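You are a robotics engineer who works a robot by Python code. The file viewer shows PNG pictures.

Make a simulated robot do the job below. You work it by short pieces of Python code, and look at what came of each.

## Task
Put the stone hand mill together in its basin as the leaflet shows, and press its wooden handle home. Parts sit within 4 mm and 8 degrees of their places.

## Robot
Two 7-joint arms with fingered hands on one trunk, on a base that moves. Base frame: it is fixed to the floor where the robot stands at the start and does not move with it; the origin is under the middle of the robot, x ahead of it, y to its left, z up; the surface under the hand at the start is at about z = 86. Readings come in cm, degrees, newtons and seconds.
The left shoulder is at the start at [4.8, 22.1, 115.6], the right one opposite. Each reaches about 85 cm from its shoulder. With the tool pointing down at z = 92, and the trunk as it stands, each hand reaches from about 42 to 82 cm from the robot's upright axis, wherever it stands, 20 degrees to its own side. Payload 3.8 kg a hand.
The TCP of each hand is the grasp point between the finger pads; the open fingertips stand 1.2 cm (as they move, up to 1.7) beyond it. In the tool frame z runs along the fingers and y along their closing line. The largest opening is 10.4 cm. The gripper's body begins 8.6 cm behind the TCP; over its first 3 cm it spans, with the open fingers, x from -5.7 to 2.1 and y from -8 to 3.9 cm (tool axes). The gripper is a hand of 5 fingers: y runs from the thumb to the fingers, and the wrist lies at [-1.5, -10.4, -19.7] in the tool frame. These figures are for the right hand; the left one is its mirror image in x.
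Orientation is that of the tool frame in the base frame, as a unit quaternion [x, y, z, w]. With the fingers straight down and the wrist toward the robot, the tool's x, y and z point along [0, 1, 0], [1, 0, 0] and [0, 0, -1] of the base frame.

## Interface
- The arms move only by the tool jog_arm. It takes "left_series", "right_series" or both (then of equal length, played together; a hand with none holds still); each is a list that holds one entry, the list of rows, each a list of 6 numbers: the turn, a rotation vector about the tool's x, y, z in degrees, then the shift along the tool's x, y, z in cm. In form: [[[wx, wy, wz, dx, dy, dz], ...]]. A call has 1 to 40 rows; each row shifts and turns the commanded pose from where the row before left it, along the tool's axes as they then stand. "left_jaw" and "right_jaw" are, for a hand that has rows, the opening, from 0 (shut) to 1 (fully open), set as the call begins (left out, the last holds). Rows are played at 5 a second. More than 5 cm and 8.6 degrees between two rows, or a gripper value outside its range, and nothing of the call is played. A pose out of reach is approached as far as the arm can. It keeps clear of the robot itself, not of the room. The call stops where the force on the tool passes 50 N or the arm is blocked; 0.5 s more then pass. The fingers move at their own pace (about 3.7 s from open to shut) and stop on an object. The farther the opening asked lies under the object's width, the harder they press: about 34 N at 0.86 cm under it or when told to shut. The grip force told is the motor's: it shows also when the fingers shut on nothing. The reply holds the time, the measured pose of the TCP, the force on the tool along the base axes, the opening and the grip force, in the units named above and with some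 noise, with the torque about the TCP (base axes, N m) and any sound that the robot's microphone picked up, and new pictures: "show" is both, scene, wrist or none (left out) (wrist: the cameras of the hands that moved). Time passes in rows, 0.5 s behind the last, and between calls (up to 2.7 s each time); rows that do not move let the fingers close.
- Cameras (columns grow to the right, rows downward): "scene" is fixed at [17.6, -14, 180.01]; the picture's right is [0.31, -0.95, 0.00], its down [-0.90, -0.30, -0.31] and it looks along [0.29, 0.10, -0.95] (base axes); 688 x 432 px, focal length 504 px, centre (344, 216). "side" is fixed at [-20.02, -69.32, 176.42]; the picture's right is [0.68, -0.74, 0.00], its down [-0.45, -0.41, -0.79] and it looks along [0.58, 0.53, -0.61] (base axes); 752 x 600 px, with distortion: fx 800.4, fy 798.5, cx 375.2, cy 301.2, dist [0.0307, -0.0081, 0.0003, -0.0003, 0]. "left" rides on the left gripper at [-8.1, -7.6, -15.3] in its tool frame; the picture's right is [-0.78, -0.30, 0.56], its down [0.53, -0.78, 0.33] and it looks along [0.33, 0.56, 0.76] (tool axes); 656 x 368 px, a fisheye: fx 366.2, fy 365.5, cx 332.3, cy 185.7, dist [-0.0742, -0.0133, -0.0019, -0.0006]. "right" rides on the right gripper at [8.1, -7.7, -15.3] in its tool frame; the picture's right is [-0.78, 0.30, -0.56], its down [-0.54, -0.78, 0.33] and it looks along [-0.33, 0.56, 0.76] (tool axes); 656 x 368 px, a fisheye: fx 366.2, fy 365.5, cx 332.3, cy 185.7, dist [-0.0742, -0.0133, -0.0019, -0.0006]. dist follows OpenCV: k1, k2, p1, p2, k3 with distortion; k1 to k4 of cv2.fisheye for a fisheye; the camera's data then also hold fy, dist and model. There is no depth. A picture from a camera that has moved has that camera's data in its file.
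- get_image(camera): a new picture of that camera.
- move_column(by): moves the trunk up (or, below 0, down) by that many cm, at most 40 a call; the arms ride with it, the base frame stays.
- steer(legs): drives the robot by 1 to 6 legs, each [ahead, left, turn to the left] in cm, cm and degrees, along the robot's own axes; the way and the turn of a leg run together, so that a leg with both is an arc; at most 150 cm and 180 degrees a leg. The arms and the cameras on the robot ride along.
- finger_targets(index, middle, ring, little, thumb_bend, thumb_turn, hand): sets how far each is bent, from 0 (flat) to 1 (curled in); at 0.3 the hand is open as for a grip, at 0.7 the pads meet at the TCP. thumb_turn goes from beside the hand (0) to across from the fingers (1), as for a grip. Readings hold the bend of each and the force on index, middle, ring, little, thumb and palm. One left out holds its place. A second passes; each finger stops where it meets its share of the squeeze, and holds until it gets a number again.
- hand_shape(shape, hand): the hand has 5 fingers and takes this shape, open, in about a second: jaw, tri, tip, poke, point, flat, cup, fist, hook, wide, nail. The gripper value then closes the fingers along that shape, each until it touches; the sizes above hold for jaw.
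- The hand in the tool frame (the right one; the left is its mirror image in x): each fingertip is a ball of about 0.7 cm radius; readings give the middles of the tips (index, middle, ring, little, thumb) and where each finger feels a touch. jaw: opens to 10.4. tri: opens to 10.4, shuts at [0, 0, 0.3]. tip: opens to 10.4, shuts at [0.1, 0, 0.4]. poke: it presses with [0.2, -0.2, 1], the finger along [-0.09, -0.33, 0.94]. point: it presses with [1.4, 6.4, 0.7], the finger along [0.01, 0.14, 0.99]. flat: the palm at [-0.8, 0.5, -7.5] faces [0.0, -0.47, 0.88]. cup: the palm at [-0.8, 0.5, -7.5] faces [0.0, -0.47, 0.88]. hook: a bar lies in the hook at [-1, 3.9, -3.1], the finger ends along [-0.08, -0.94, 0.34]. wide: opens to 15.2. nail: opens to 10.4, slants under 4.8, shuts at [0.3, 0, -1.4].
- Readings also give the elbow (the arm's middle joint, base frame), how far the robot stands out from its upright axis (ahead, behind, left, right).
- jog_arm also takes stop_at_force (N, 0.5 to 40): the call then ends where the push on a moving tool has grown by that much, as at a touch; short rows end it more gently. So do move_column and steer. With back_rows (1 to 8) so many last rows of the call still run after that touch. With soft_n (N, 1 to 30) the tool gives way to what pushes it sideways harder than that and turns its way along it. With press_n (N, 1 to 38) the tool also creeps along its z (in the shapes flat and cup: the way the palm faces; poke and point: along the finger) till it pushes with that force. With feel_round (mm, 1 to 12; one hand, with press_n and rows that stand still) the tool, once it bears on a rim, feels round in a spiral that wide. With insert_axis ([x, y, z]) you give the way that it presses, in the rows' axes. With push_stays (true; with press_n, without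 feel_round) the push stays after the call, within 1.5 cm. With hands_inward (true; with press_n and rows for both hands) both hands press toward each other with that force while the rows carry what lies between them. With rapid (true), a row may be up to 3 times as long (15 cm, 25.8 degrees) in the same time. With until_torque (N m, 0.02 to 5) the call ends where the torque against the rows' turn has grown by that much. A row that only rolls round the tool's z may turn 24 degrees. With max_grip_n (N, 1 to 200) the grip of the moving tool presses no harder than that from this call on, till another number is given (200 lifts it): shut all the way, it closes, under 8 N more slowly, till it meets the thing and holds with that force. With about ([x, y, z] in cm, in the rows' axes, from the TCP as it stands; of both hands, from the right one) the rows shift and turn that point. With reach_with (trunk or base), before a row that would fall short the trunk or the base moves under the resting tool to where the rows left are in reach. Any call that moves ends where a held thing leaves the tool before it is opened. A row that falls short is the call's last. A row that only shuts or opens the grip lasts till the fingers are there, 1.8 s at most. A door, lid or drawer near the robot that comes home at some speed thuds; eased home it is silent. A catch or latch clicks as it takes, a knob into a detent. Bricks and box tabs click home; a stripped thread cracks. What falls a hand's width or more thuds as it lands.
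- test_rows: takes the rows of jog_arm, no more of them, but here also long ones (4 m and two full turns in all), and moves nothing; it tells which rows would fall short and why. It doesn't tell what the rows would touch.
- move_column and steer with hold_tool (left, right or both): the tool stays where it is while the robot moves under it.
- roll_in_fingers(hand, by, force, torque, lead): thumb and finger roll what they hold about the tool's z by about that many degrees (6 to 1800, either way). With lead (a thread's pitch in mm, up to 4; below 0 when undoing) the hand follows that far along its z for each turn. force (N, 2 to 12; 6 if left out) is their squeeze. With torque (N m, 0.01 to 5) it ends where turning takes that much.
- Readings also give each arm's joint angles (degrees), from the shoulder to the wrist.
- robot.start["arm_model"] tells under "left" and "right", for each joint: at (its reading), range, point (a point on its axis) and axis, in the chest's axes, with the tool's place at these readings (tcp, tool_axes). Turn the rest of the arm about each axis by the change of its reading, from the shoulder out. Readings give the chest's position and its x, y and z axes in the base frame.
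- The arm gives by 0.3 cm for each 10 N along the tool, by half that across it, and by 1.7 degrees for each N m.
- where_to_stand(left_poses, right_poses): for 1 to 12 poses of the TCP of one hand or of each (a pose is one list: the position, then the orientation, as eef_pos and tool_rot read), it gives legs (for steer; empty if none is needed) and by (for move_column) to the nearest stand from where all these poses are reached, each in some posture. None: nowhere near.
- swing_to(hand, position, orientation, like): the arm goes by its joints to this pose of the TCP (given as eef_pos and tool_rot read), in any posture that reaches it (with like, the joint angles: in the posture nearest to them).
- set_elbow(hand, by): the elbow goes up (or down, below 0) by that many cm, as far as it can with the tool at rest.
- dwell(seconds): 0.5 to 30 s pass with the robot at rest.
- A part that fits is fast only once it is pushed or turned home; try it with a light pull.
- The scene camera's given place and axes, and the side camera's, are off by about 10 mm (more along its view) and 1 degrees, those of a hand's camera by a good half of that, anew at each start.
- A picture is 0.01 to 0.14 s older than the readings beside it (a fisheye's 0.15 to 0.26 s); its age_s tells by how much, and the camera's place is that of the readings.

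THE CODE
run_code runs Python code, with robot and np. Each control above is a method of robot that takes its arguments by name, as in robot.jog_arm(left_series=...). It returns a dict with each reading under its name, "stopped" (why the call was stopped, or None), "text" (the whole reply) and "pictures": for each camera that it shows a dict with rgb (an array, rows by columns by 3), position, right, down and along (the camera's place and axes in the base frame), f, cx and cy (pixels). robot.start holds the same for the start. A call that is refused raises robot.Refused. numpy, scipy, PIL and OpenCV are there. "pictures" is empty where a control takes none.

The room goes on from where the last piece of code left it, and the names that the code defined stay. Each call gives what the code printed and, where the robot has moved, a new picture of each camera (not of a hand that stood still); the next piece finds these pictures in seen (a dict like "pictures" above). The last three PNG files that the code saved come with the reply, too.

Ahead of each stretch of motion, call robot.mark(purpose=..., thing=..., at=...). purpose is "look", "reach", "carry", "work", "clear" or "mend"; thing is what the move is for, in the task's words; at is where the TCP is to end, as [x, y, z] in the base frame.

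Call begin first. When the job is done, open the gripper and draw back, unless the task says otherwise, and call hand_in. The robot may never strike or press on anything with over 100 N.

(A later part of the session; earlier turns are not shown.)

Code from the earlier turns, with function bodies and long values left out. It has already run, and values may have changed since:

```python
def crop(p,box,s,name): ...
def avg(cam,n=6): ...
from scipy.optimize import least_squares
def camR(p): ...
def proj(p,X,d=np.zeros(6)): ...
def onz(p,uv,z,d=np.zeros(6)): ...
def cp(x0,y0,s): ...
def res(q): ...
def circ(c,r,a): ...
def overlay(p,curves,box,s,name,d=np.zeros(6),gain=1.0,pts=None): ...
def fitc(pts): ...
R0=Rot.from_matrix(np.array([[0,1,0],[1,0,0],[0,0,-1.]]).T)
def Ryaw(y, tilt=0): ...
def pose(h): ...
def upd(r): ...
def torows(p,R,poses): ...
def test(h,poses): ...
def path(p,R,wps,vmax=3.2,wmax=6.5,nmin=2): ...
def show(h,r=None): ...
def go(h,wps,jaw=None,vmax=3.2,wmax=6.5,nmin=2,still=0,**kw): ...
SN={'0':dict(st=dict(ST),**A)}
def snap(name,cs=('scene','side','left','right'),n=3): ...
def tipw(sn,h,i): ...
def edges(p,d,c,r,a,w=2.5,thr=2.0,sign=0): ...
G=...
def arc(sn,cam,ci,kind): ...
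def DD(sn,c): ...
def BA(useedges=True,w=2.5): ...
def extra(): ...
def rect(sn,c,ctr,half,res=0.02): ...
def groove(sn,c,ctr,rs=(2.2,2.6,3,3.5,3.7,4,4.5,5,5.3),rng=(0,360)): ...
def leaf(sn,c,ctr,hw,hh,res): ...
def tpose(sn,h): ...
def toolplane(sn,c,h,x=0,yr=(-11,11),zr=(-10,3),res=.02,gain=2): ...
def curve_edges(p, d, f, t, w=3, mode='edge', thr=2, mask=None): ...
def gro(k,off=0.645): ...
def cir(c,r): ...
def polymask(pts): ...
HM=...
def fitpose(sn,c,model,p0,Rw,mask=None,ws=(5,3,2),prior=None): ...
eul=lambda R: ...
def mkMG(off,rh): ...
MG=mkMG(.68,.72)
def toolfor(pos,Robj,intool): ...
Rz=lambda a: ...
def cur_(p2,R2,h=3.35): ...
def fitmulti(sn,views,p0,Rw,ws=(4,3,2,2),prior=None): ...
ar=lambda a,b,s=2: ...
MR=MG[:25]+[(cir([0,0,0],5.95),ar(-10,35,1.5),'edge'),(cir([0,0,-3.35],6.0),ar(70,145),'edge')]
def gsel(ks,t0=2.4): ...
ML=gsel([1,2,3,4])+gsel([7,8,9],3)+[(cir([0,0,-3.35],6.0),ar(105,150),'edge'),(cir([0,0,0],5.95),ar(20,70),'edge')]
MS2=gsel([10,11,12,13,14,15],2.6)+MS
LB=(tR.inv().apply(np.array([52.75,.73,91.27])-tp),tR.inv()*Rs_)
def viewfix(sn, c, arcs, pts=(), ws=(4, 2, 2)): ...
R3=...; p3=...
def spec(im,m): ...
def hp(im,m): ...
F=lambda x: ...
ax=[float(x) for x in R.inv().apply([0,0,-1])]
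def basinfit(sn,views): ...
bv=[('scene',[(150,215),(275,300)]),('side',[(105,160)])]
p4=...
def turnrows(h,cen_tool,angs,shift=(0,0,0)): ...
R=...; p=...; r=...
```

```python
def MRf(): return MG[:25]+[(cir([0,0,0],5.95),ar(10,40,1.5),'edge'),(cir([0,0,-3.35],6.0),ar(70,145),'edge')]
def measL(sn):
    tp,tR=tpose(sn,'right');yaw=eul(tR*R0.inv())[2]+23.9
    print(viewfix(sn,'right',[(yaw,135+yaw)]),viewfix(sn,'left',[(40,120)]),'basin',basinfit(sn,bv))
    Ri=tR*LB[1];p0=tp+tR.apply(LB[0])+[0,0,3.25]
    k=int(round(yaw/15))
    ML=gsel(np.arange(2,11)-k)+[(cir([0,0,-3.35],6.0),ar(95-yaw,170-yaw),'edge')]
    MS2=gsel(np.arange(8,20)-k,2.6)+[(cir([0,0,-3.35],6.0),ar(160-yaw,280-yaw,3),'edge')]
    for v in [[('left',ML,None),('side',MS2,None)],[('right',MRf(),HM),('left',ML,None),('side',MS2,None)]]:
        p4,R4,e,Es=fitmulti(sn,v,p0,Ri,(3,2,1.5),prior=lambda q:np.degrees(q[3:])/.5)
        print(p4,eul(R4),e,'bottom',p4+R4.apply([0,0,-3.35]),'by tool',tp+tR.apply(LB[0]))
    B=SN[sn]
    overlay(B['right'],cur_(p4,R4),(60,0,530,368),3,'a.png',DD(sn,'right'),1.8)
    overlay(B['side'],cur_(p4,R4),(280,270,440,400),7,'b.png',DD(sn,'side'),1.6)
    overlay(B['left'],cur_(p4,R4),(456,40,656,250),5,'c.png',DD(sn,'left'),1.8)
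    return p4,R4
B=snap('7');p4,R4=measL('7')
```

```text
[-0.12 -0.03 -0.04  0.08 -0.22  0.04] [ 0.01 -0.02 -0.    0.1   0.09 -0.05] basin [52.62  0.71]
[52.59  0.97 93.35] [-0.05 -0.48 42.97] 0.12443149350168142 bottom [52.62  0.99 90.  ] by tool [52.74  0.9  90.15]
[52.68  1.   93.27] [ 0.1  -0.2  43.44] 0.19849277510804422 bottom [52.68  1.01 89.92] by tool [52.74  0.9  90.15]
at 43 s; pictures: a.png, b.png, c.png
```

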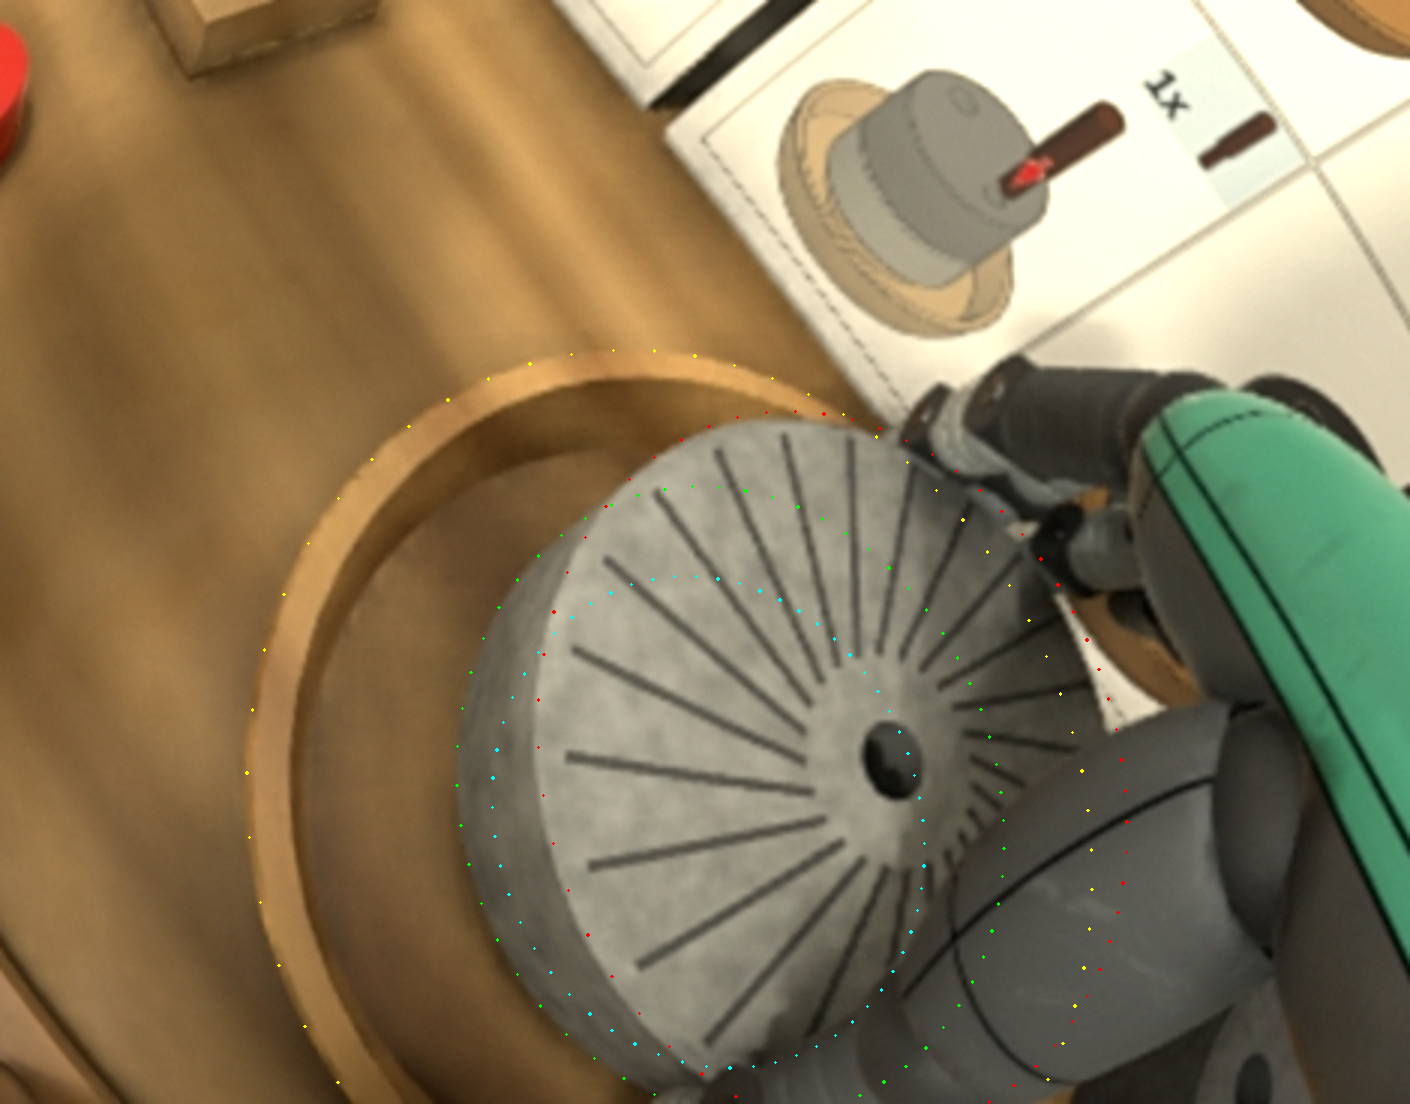

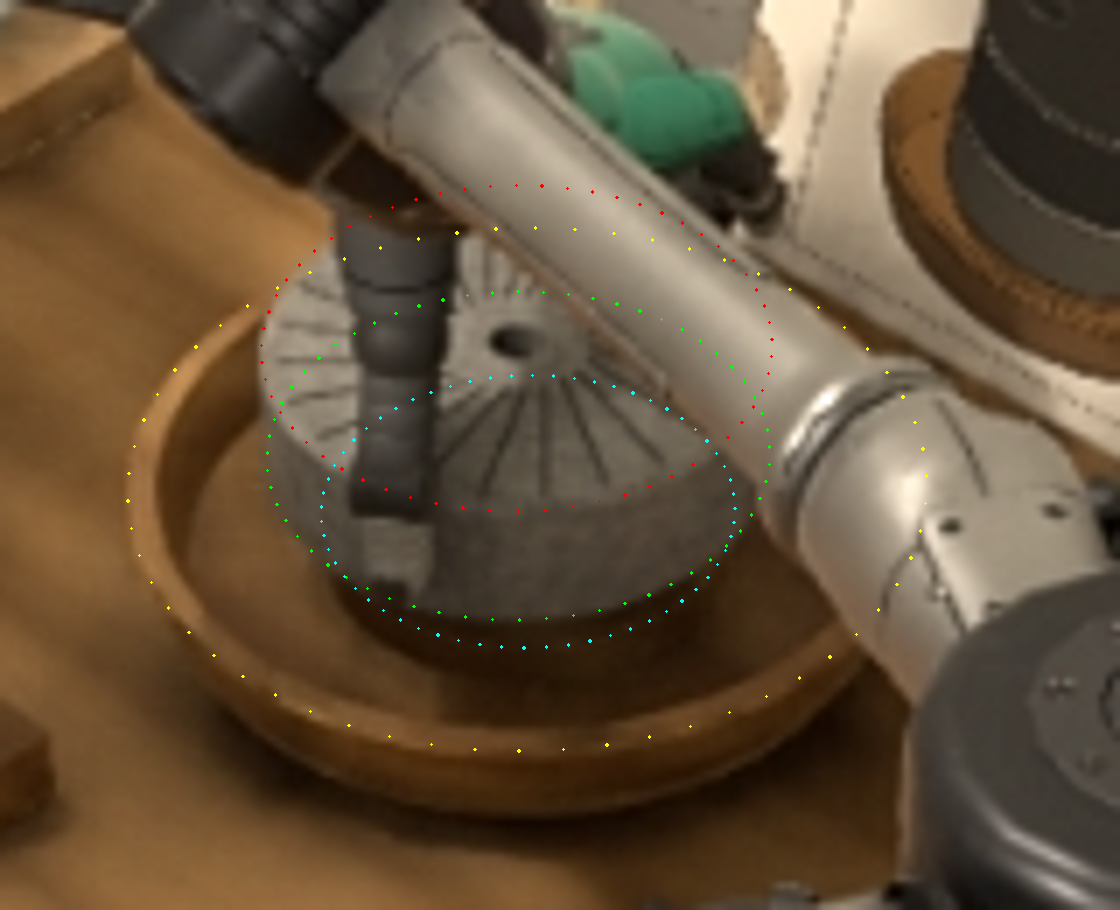

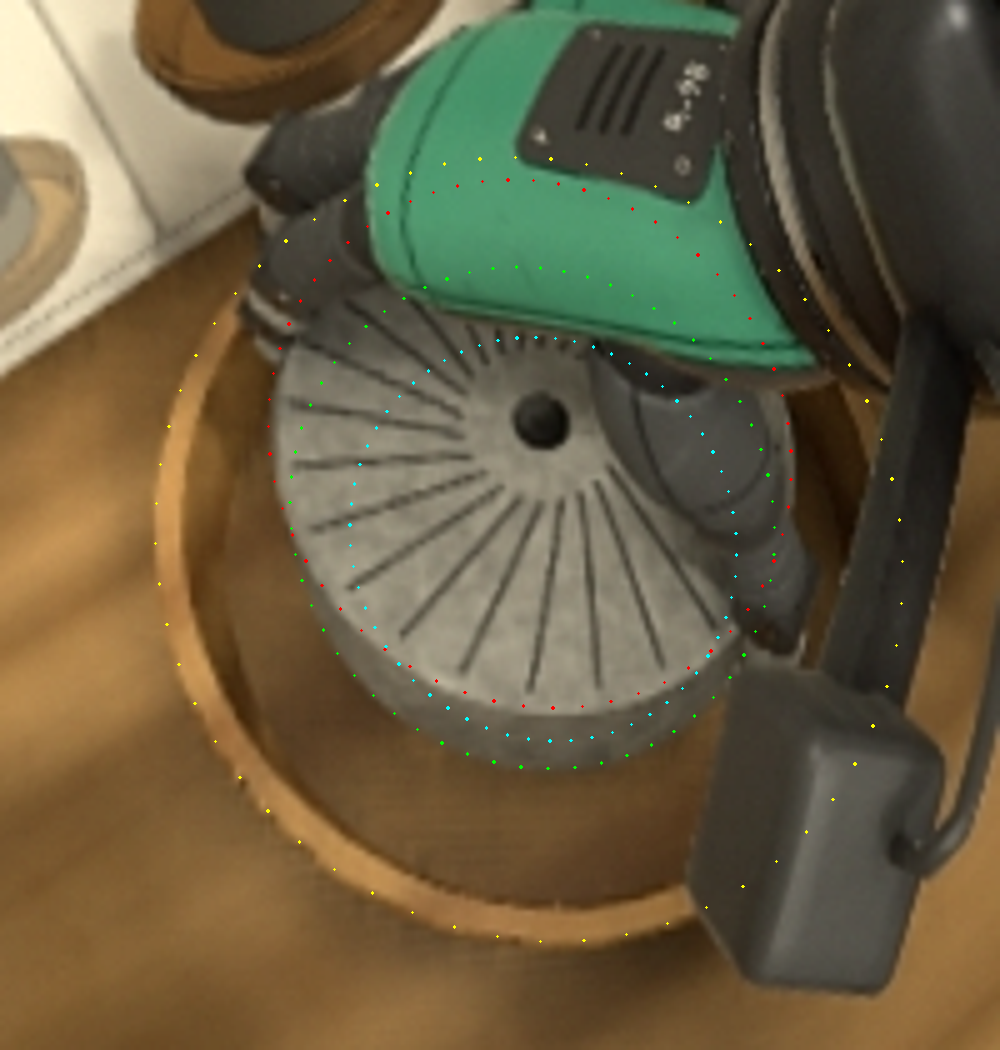

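```python
def slide(h,d,n=3,still=2,**kw):
    p,R=pose(h);v=R.inv().apply(np.array(d,float))/n
    rows=[[0.,0.,0.]+[float(x) for x in v]]*n+[[0.]*6]*still
    r=upd(robot.jog_arm(**{h+'_series':[rows]},**kw));show(h);return r
r=slide('right',[.07,-.29,0],press_n=4,insert_axis=ax)
B=snap('8');p4,R4=measL('8')
```

```text
right t 43.8 pos [52.81  0.9  91.74] rot [-1.79 -2.05 21.48] F [-1.2, 1.3, -5.0] T [-0.06, 0.11, -0.03] w 11.47 g 34.3 ff [26.4, 11.9, 5.6, 0.0, 43.9, 0.1] stopped None
[-0.05 -0.06 -0.    0.11 -0.52  0.02] [ 0.01 -0.02 -0.01  0.1   0.1  -0.05] basin [52.62  0.69]
[52.72  0.65 93.37] [ 0.11 -0.61 43.12] 0.13257161391984568 bottom [52.74  0.68 90.02] by tool [52.85  0.56 90.14]
[52.78  0.66 93.33] [ 0.55 -0.38 43.58] 0.19032071331813377 bottom [52.78  0.7  89.98] by tool [52.85  0.56 90.14]
at 44 s; pictures: scene, right, side, a.png, b.png, c.png
```

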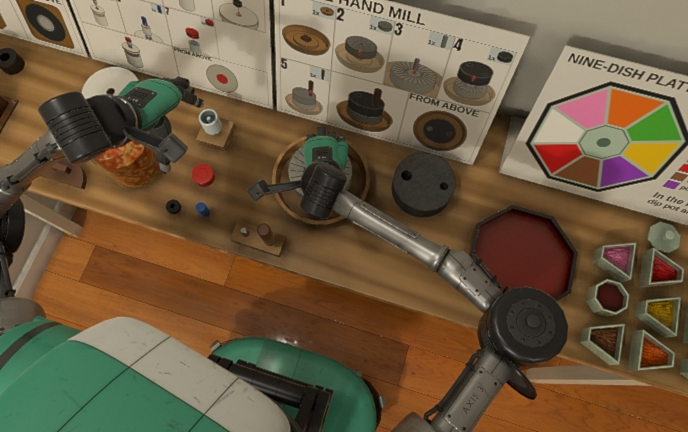

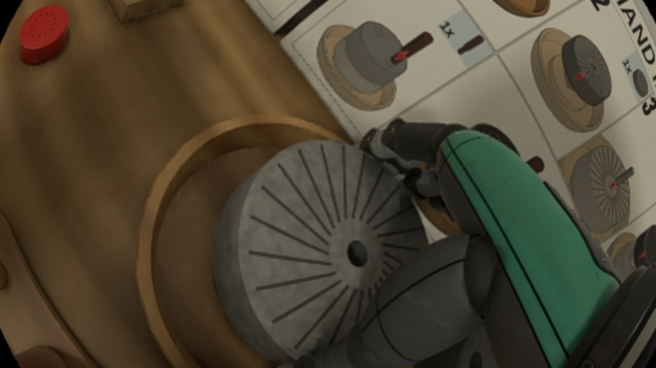

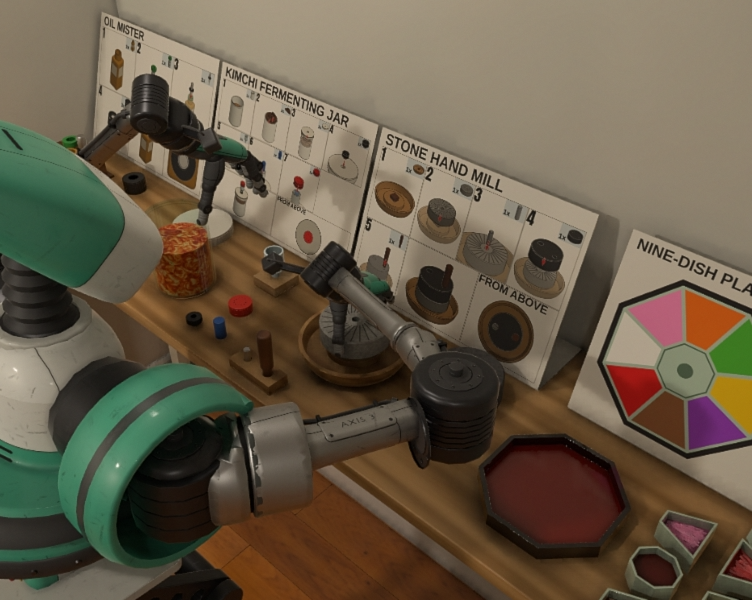

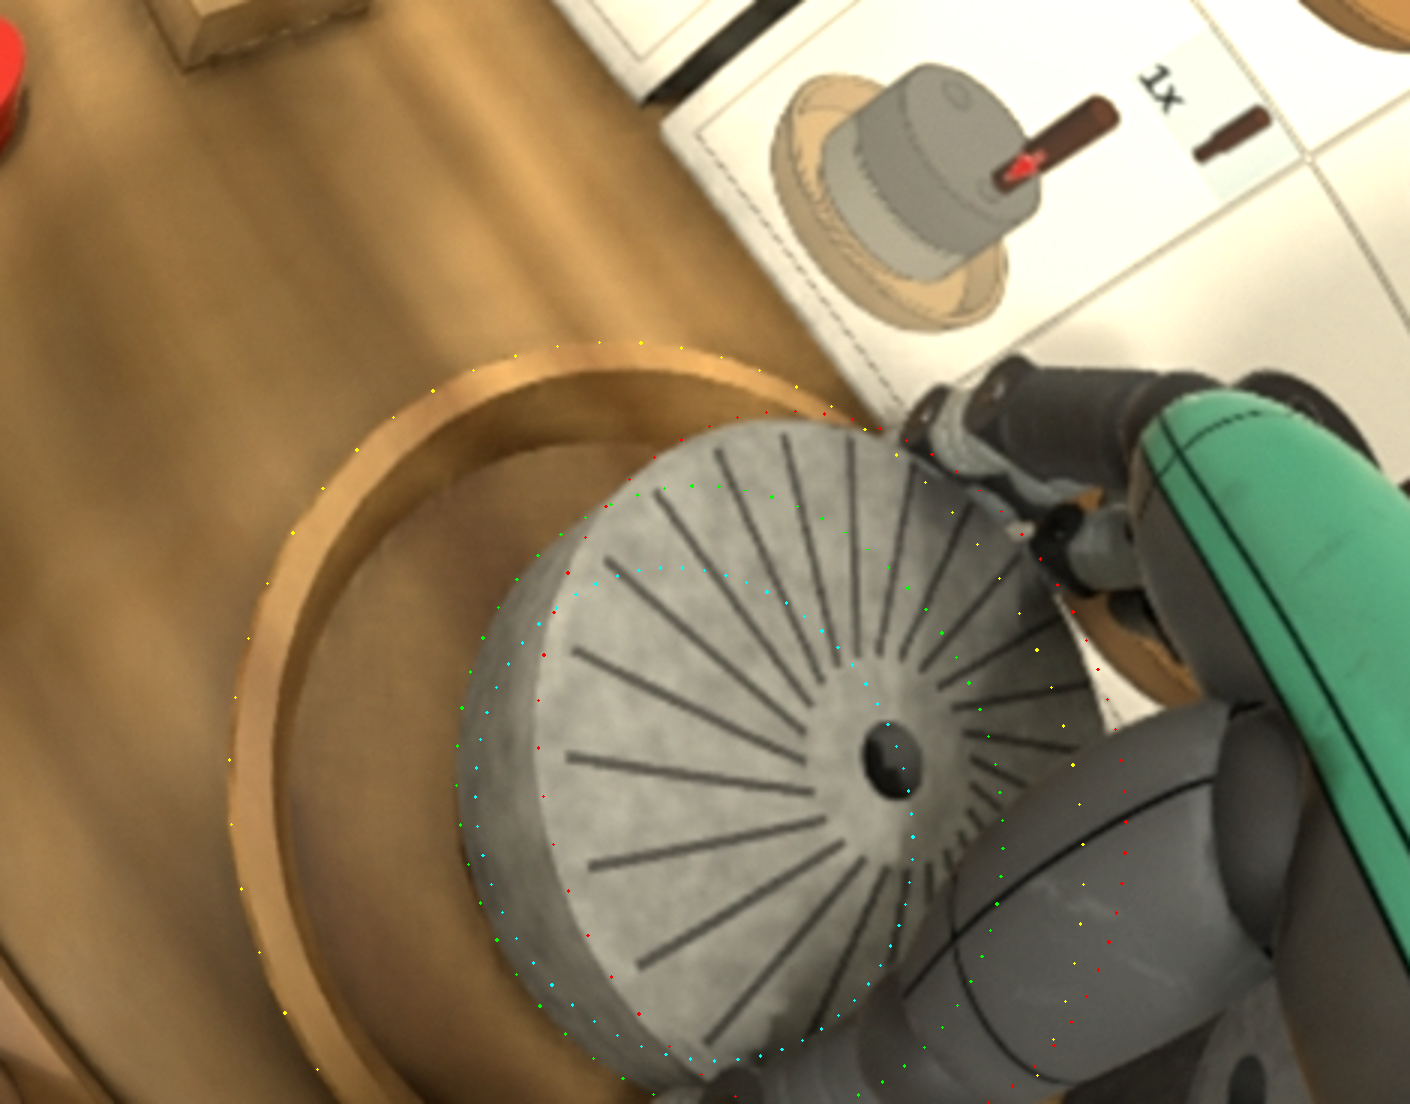

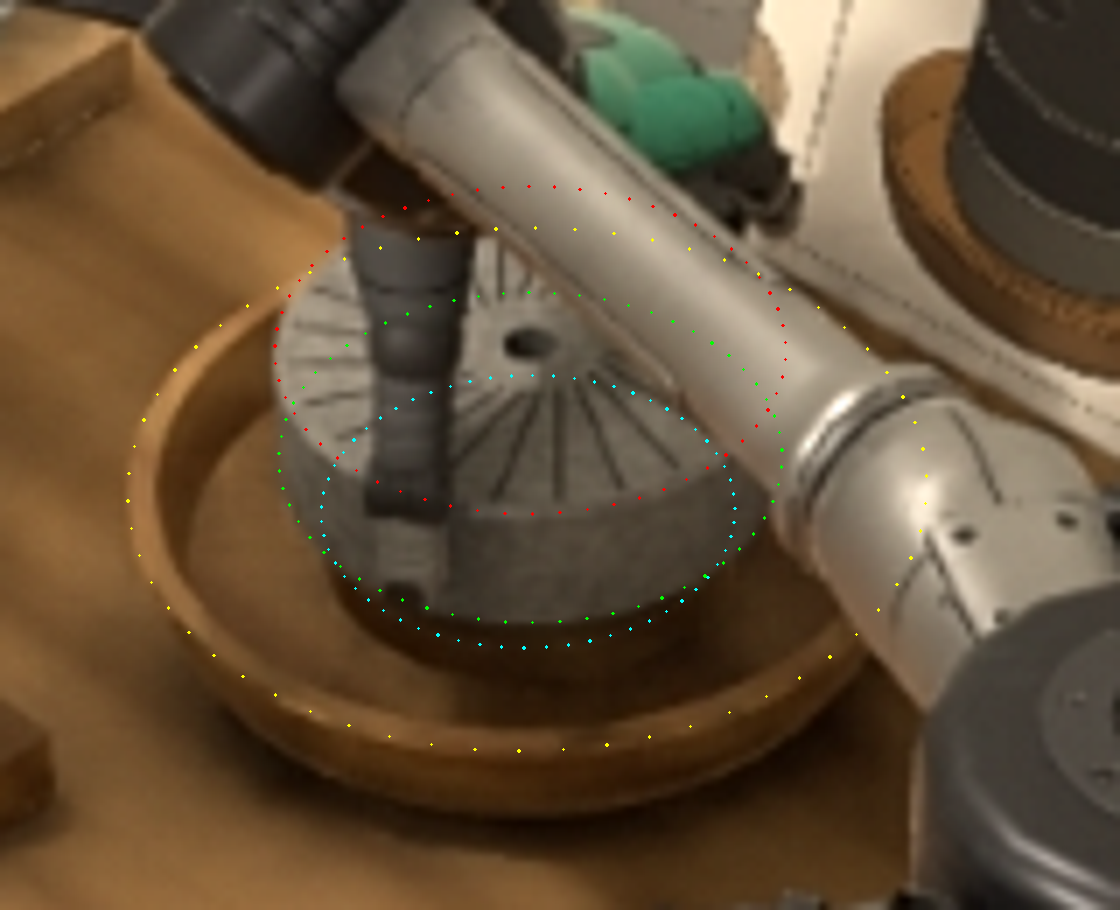

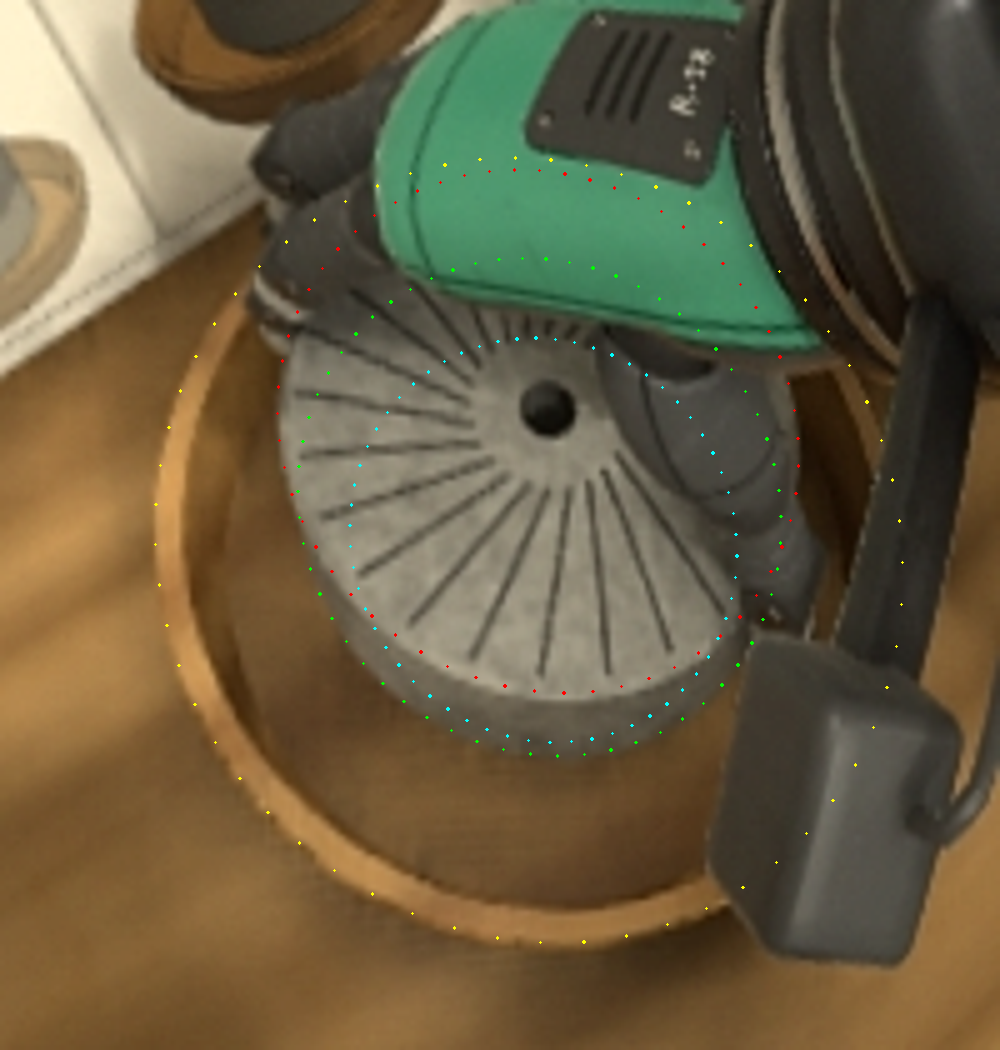

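```python
a=np.array([1.5,2.3,2.5,2.5,2,1.3,1,.8,.6,.5,0]);a*=14.7/a.sum()
r=upd(robot.jog_arm(right_series=[turnrows('right',LB[0]+[.1,0,0],a,[-.03,.0,0])],press_n=4,insert_axis=ax));show('right')
B=snap('9');p4,R4=measL('9')
```

```text
right t 46.2 pos [52.9   0.82 91.71] rot [-1.83 -1.96 36.13] F [0.1, 0.9, -6.1] T [0.0, 0.0, 0.0] w 11.46 g 33.9 ff [27.1, 11.7, 5.6, 0.0, 43.0, 0.0] stopped None
[-0.13 -0.08 -0.08  0.37 -0.46  0.05] [ 0.   -0.01 -0.    0.04  0.03 -0.03] basin [52.6   0.66]
[52.69  0.71 93.23] [ 0.09 -0.73 57.84] 0.13175216996191844 bottom [52.71  0.75 89.89] by tool [53.02  0.49 90.11]
[52.66  0.44 93.58] [-5.17 -4.97 55.3 ] 0.4533890955792348 bottom [53.07  0.51 90.25] by tool [53.02  0.49 90.11]
at 46 s; pictures: scene, right, side, a.png, b.png, c.png
```

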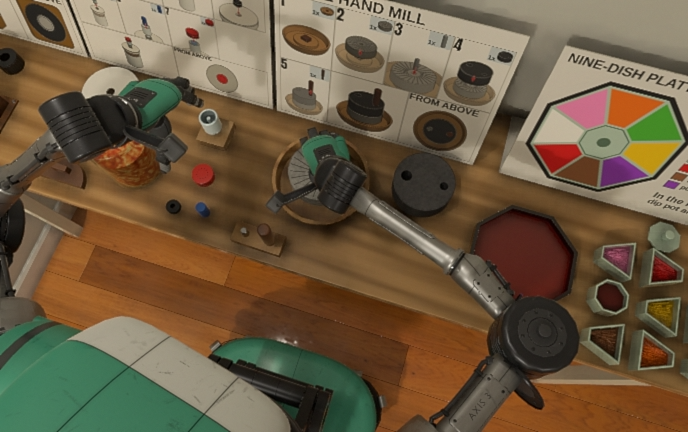

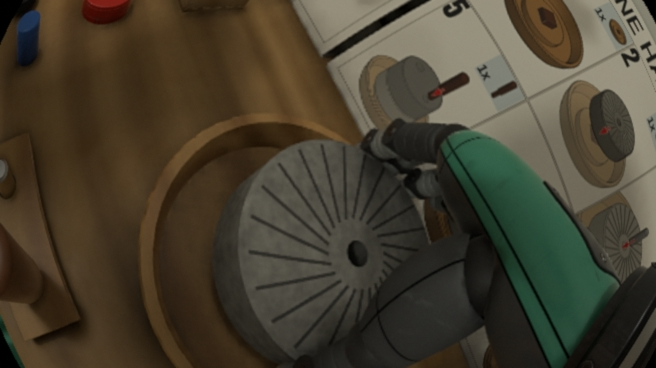

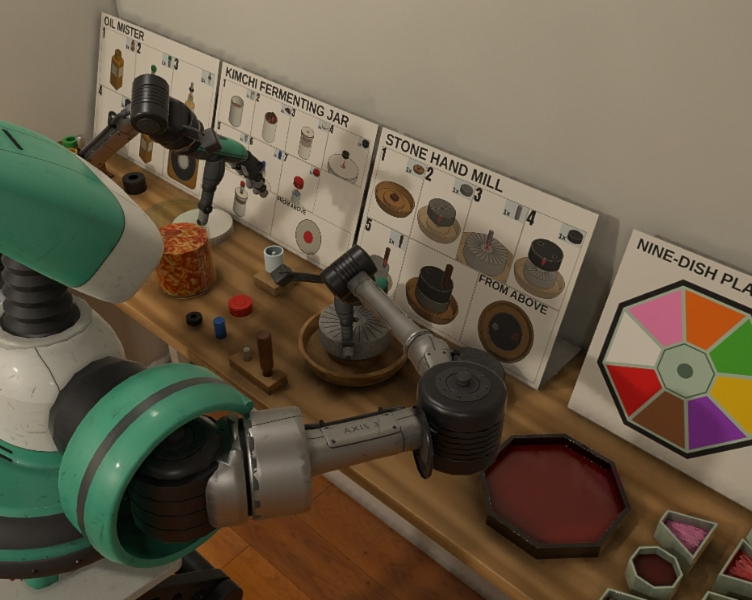

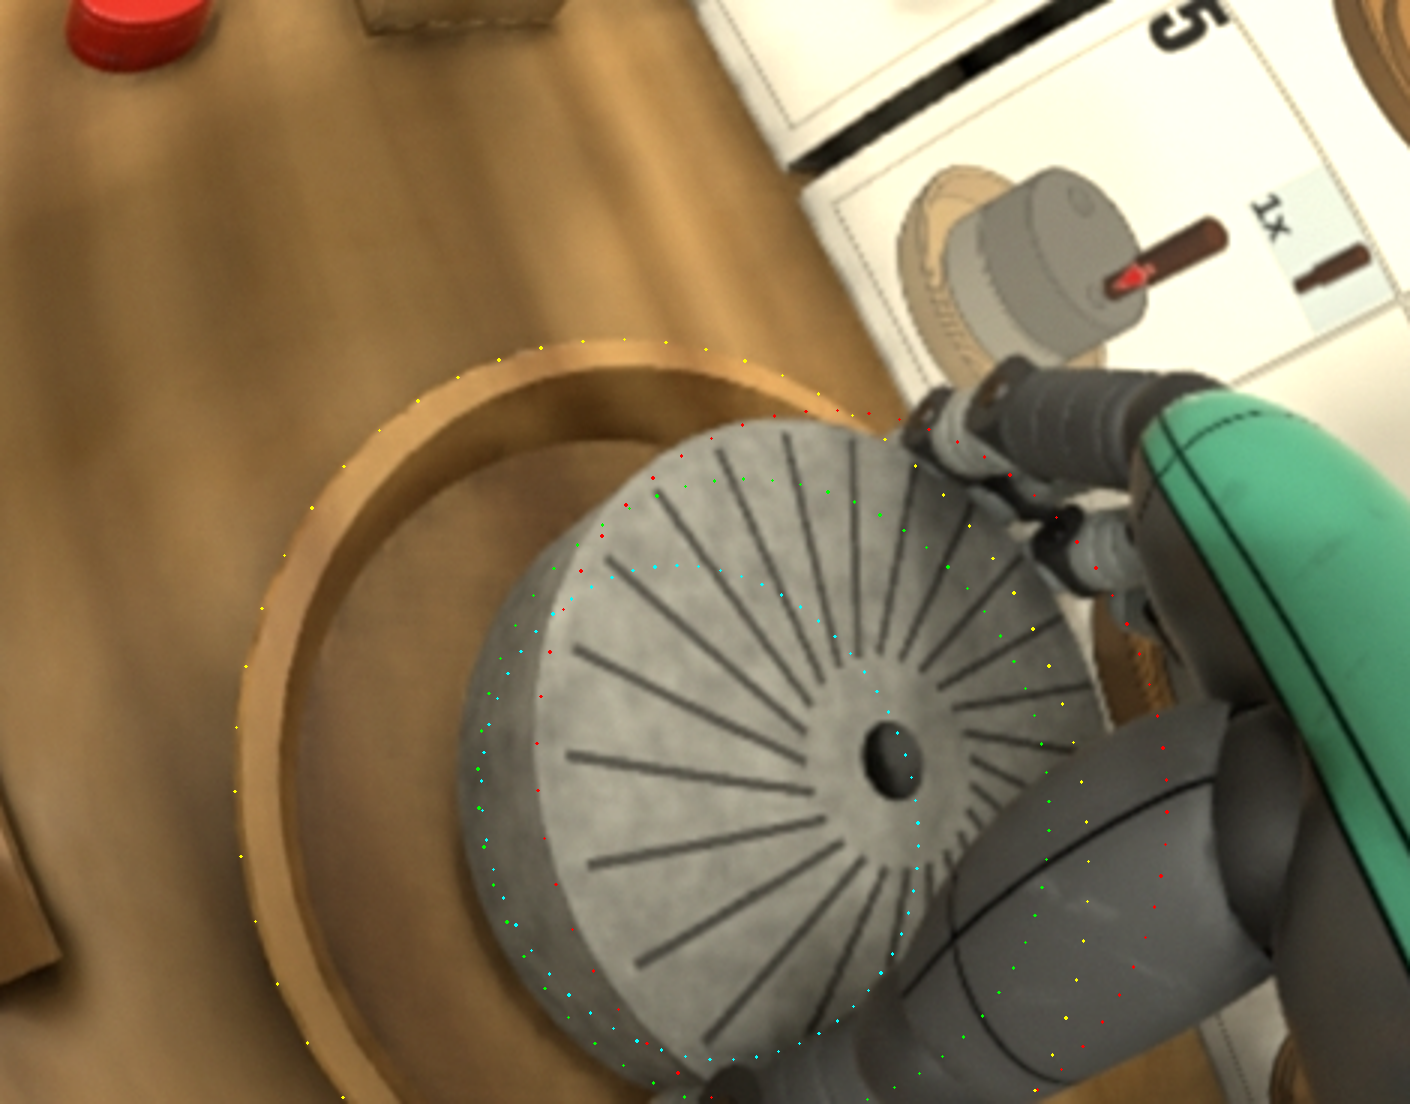

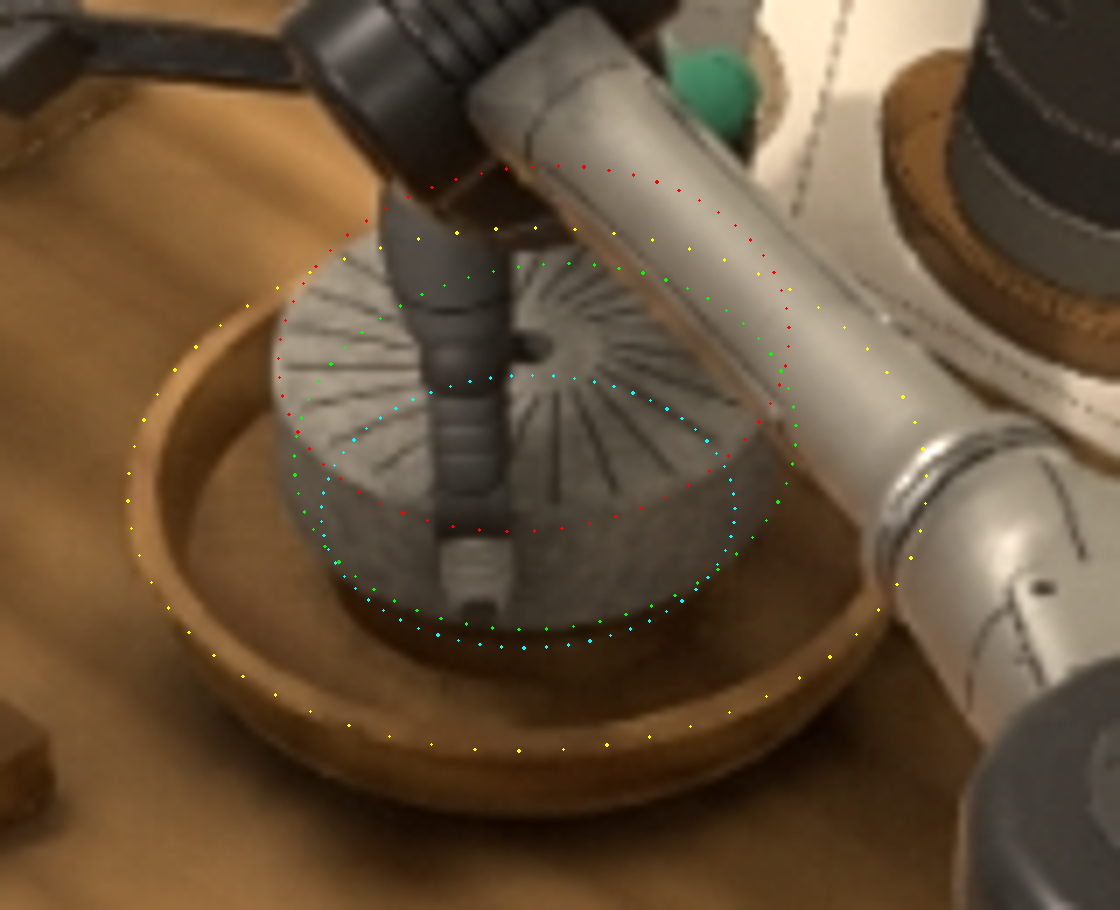

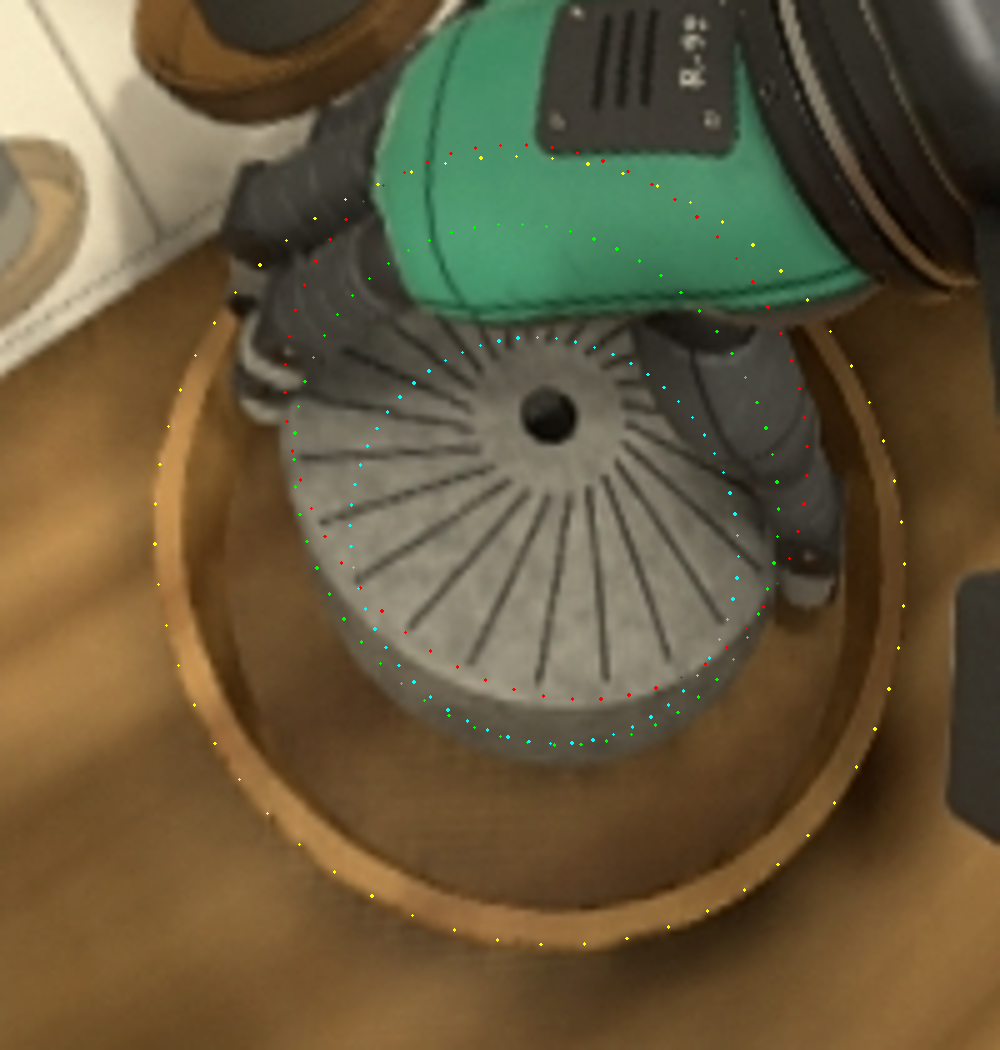

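```python
def measL(sn,z0=None):
    tp,tR=tpose(sn,'right');yaw=eul(tR*R0.inv())[2]+23.9
    print(viewfix(sn,'left',[(45,120),(200,250)]),'basin',basinfit(sn,bv))
    Ri=tR*LB[1];p0=np.array([52.7,.73,tp[2]+1.55])
    k=int(round(yaw/15))
    ML=gsel(np.arange(3,12)-k)+[(cir([0,0,-3.35],6.0),ar(95-yaw,170-yaw),'edge'),MG[24]]
    MS2=gsel(np.arange(6,20)-k,2.6)+[(cir([0,0,-3.35],6.0),ar(160-yaw,280-yaw,3),'edge')]
    p4,R4,e,Es=fitmulti(sn,[('left',ML,None),('side',MS2,None)],p0,Ri,(3,2,1.5),prior=lambda q:np.degrees(q[3:])/.5)
    print(p4,eul(R4),e,'bottom',p4+R4.apply([0,0,-3.35]),'by tool',tp+tR.apply(LB[0]))
    B=SN[sn]
    overlay(B['side'],cur_(p4,R4),(280,270,440,400),6,'b.png',DD(sn,'side'),1.6)
    overlay(B['left'],cur_(p4,R4),(456,40,656,250),4,'c.png',DD(sn,'left'),1.8)
    return p4,R4
a=np.array([1.5,2.3,2.5,2.5,2,1.3,1,.8,.6,.5,0,0]);a*=15/a.sum()
r=upd(robot.jog_arm(right_series=[turnrows('right',LB[0]+[.1,0,0],a,[0,-.02,0])],press_n=5,insert_axis=ax));show('right')
B=snap('10');p4,R4=measL('10')
```

```text
right t 48.9 pos [52.78  0.79 90.96] rot [-1.96 -2.02 51.5 ] F [-0.4, 0.1, -10.2] T [0.02, 0.04, 0.01] w 11.45 g 33.4 ff [26.9, 11.4, 5.2, 0.0, 43.3, 0.0] stopped None
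[-0.01 -0.01  0.01  0.05 -0.05 -0.05] basin [52.58  0.66]
[52.68  0.63 92.5 ] [-0.36 -0.5  72.22] 0.2043828226764683 bottom [52.71  0.65 89.15] by tool [52.99  0.51 89.36]
at 49 s; pictures: scene, right, side, b.png, c.png
```

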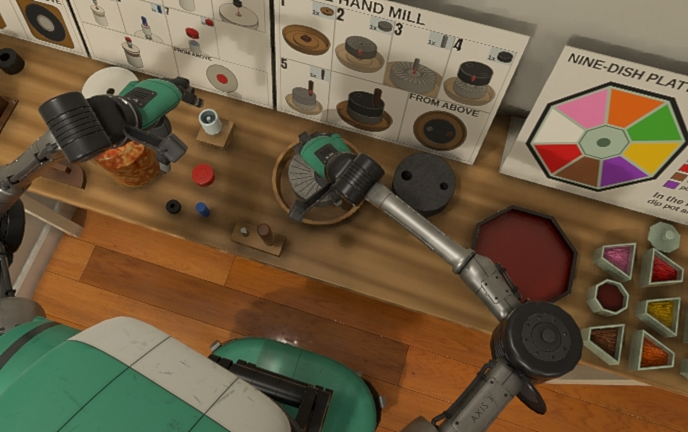

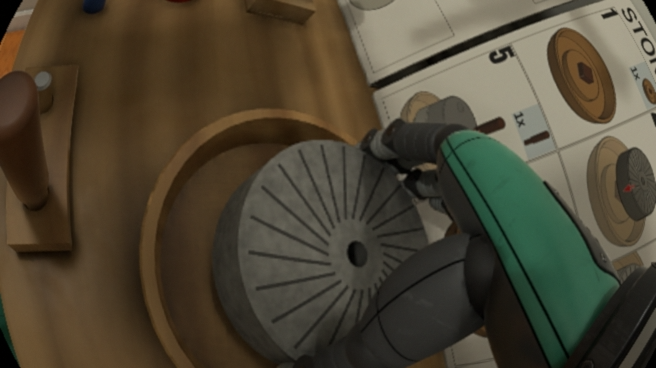

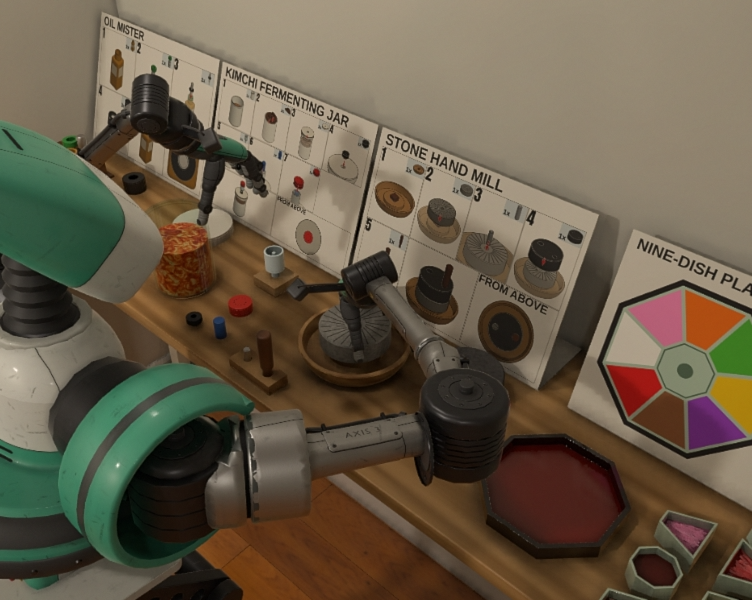

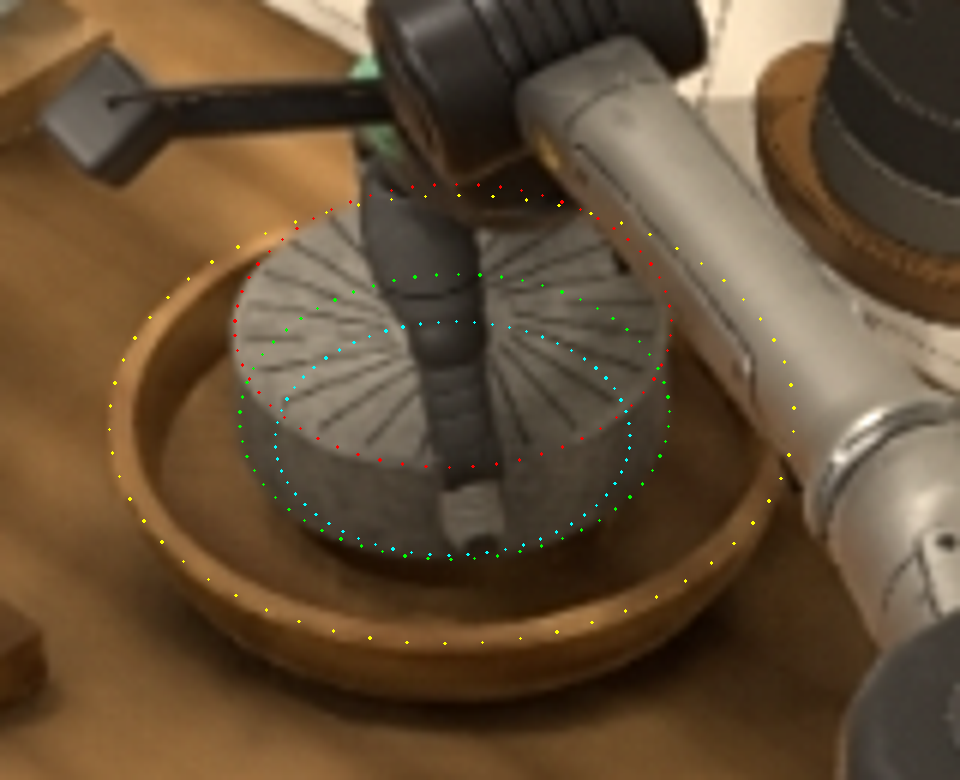

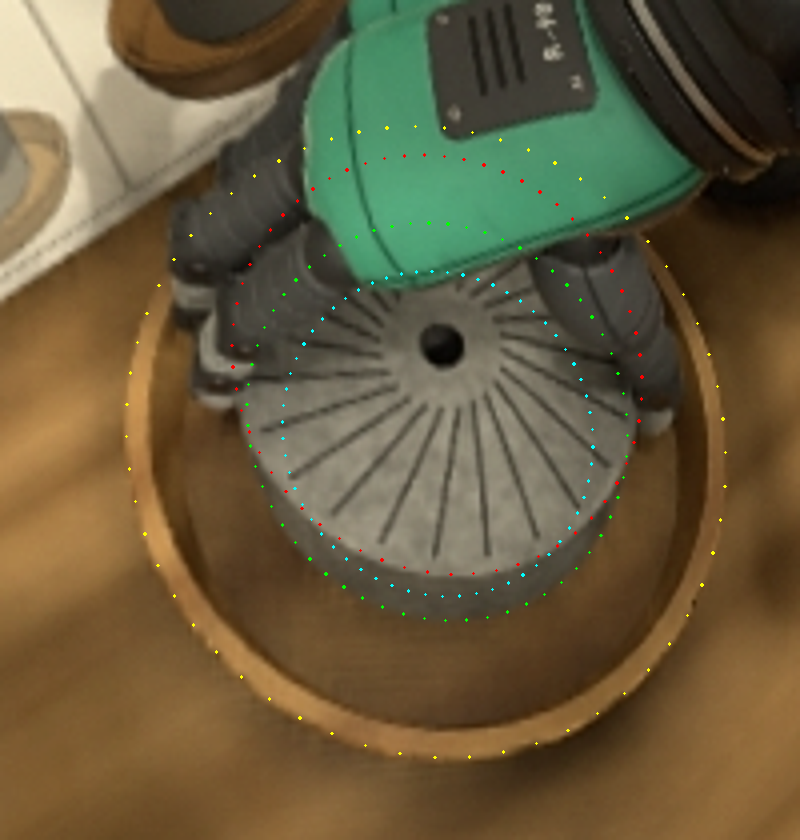

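```python
r=slide('right',[0,0,-.5],n=3,still=4,press_n=10,insert_axis=ax)
print(r['right_mean force'])
B=snap('11');p4,R4=measL('11')
```

```text
right t 50.7 pos [52.65  0.72 90.34] rot [-1.89 -1.88 51.35] F [0.0, 0.4, 1.5] T [-0.07, 0.08, -0.06] w 11.46 g 34.1 ff [27.0, 11.6, 5.6, 0.0, 44.9, 0.0] stopped None
[0.41, -1.59, 2.82]
[ 0.   -0.01  0.    0.07 -0.01 -0.05] basin [52.61  0.69]
[52.69  0.69 91.89] [ 0.18 -0.51 72.89] 0.132916128994451 bottom [52.69  0.72 88.54] by tool [52.85  0.44 88.74]
at 51 s; pictures: scene, right, side, b.png, c.png
```

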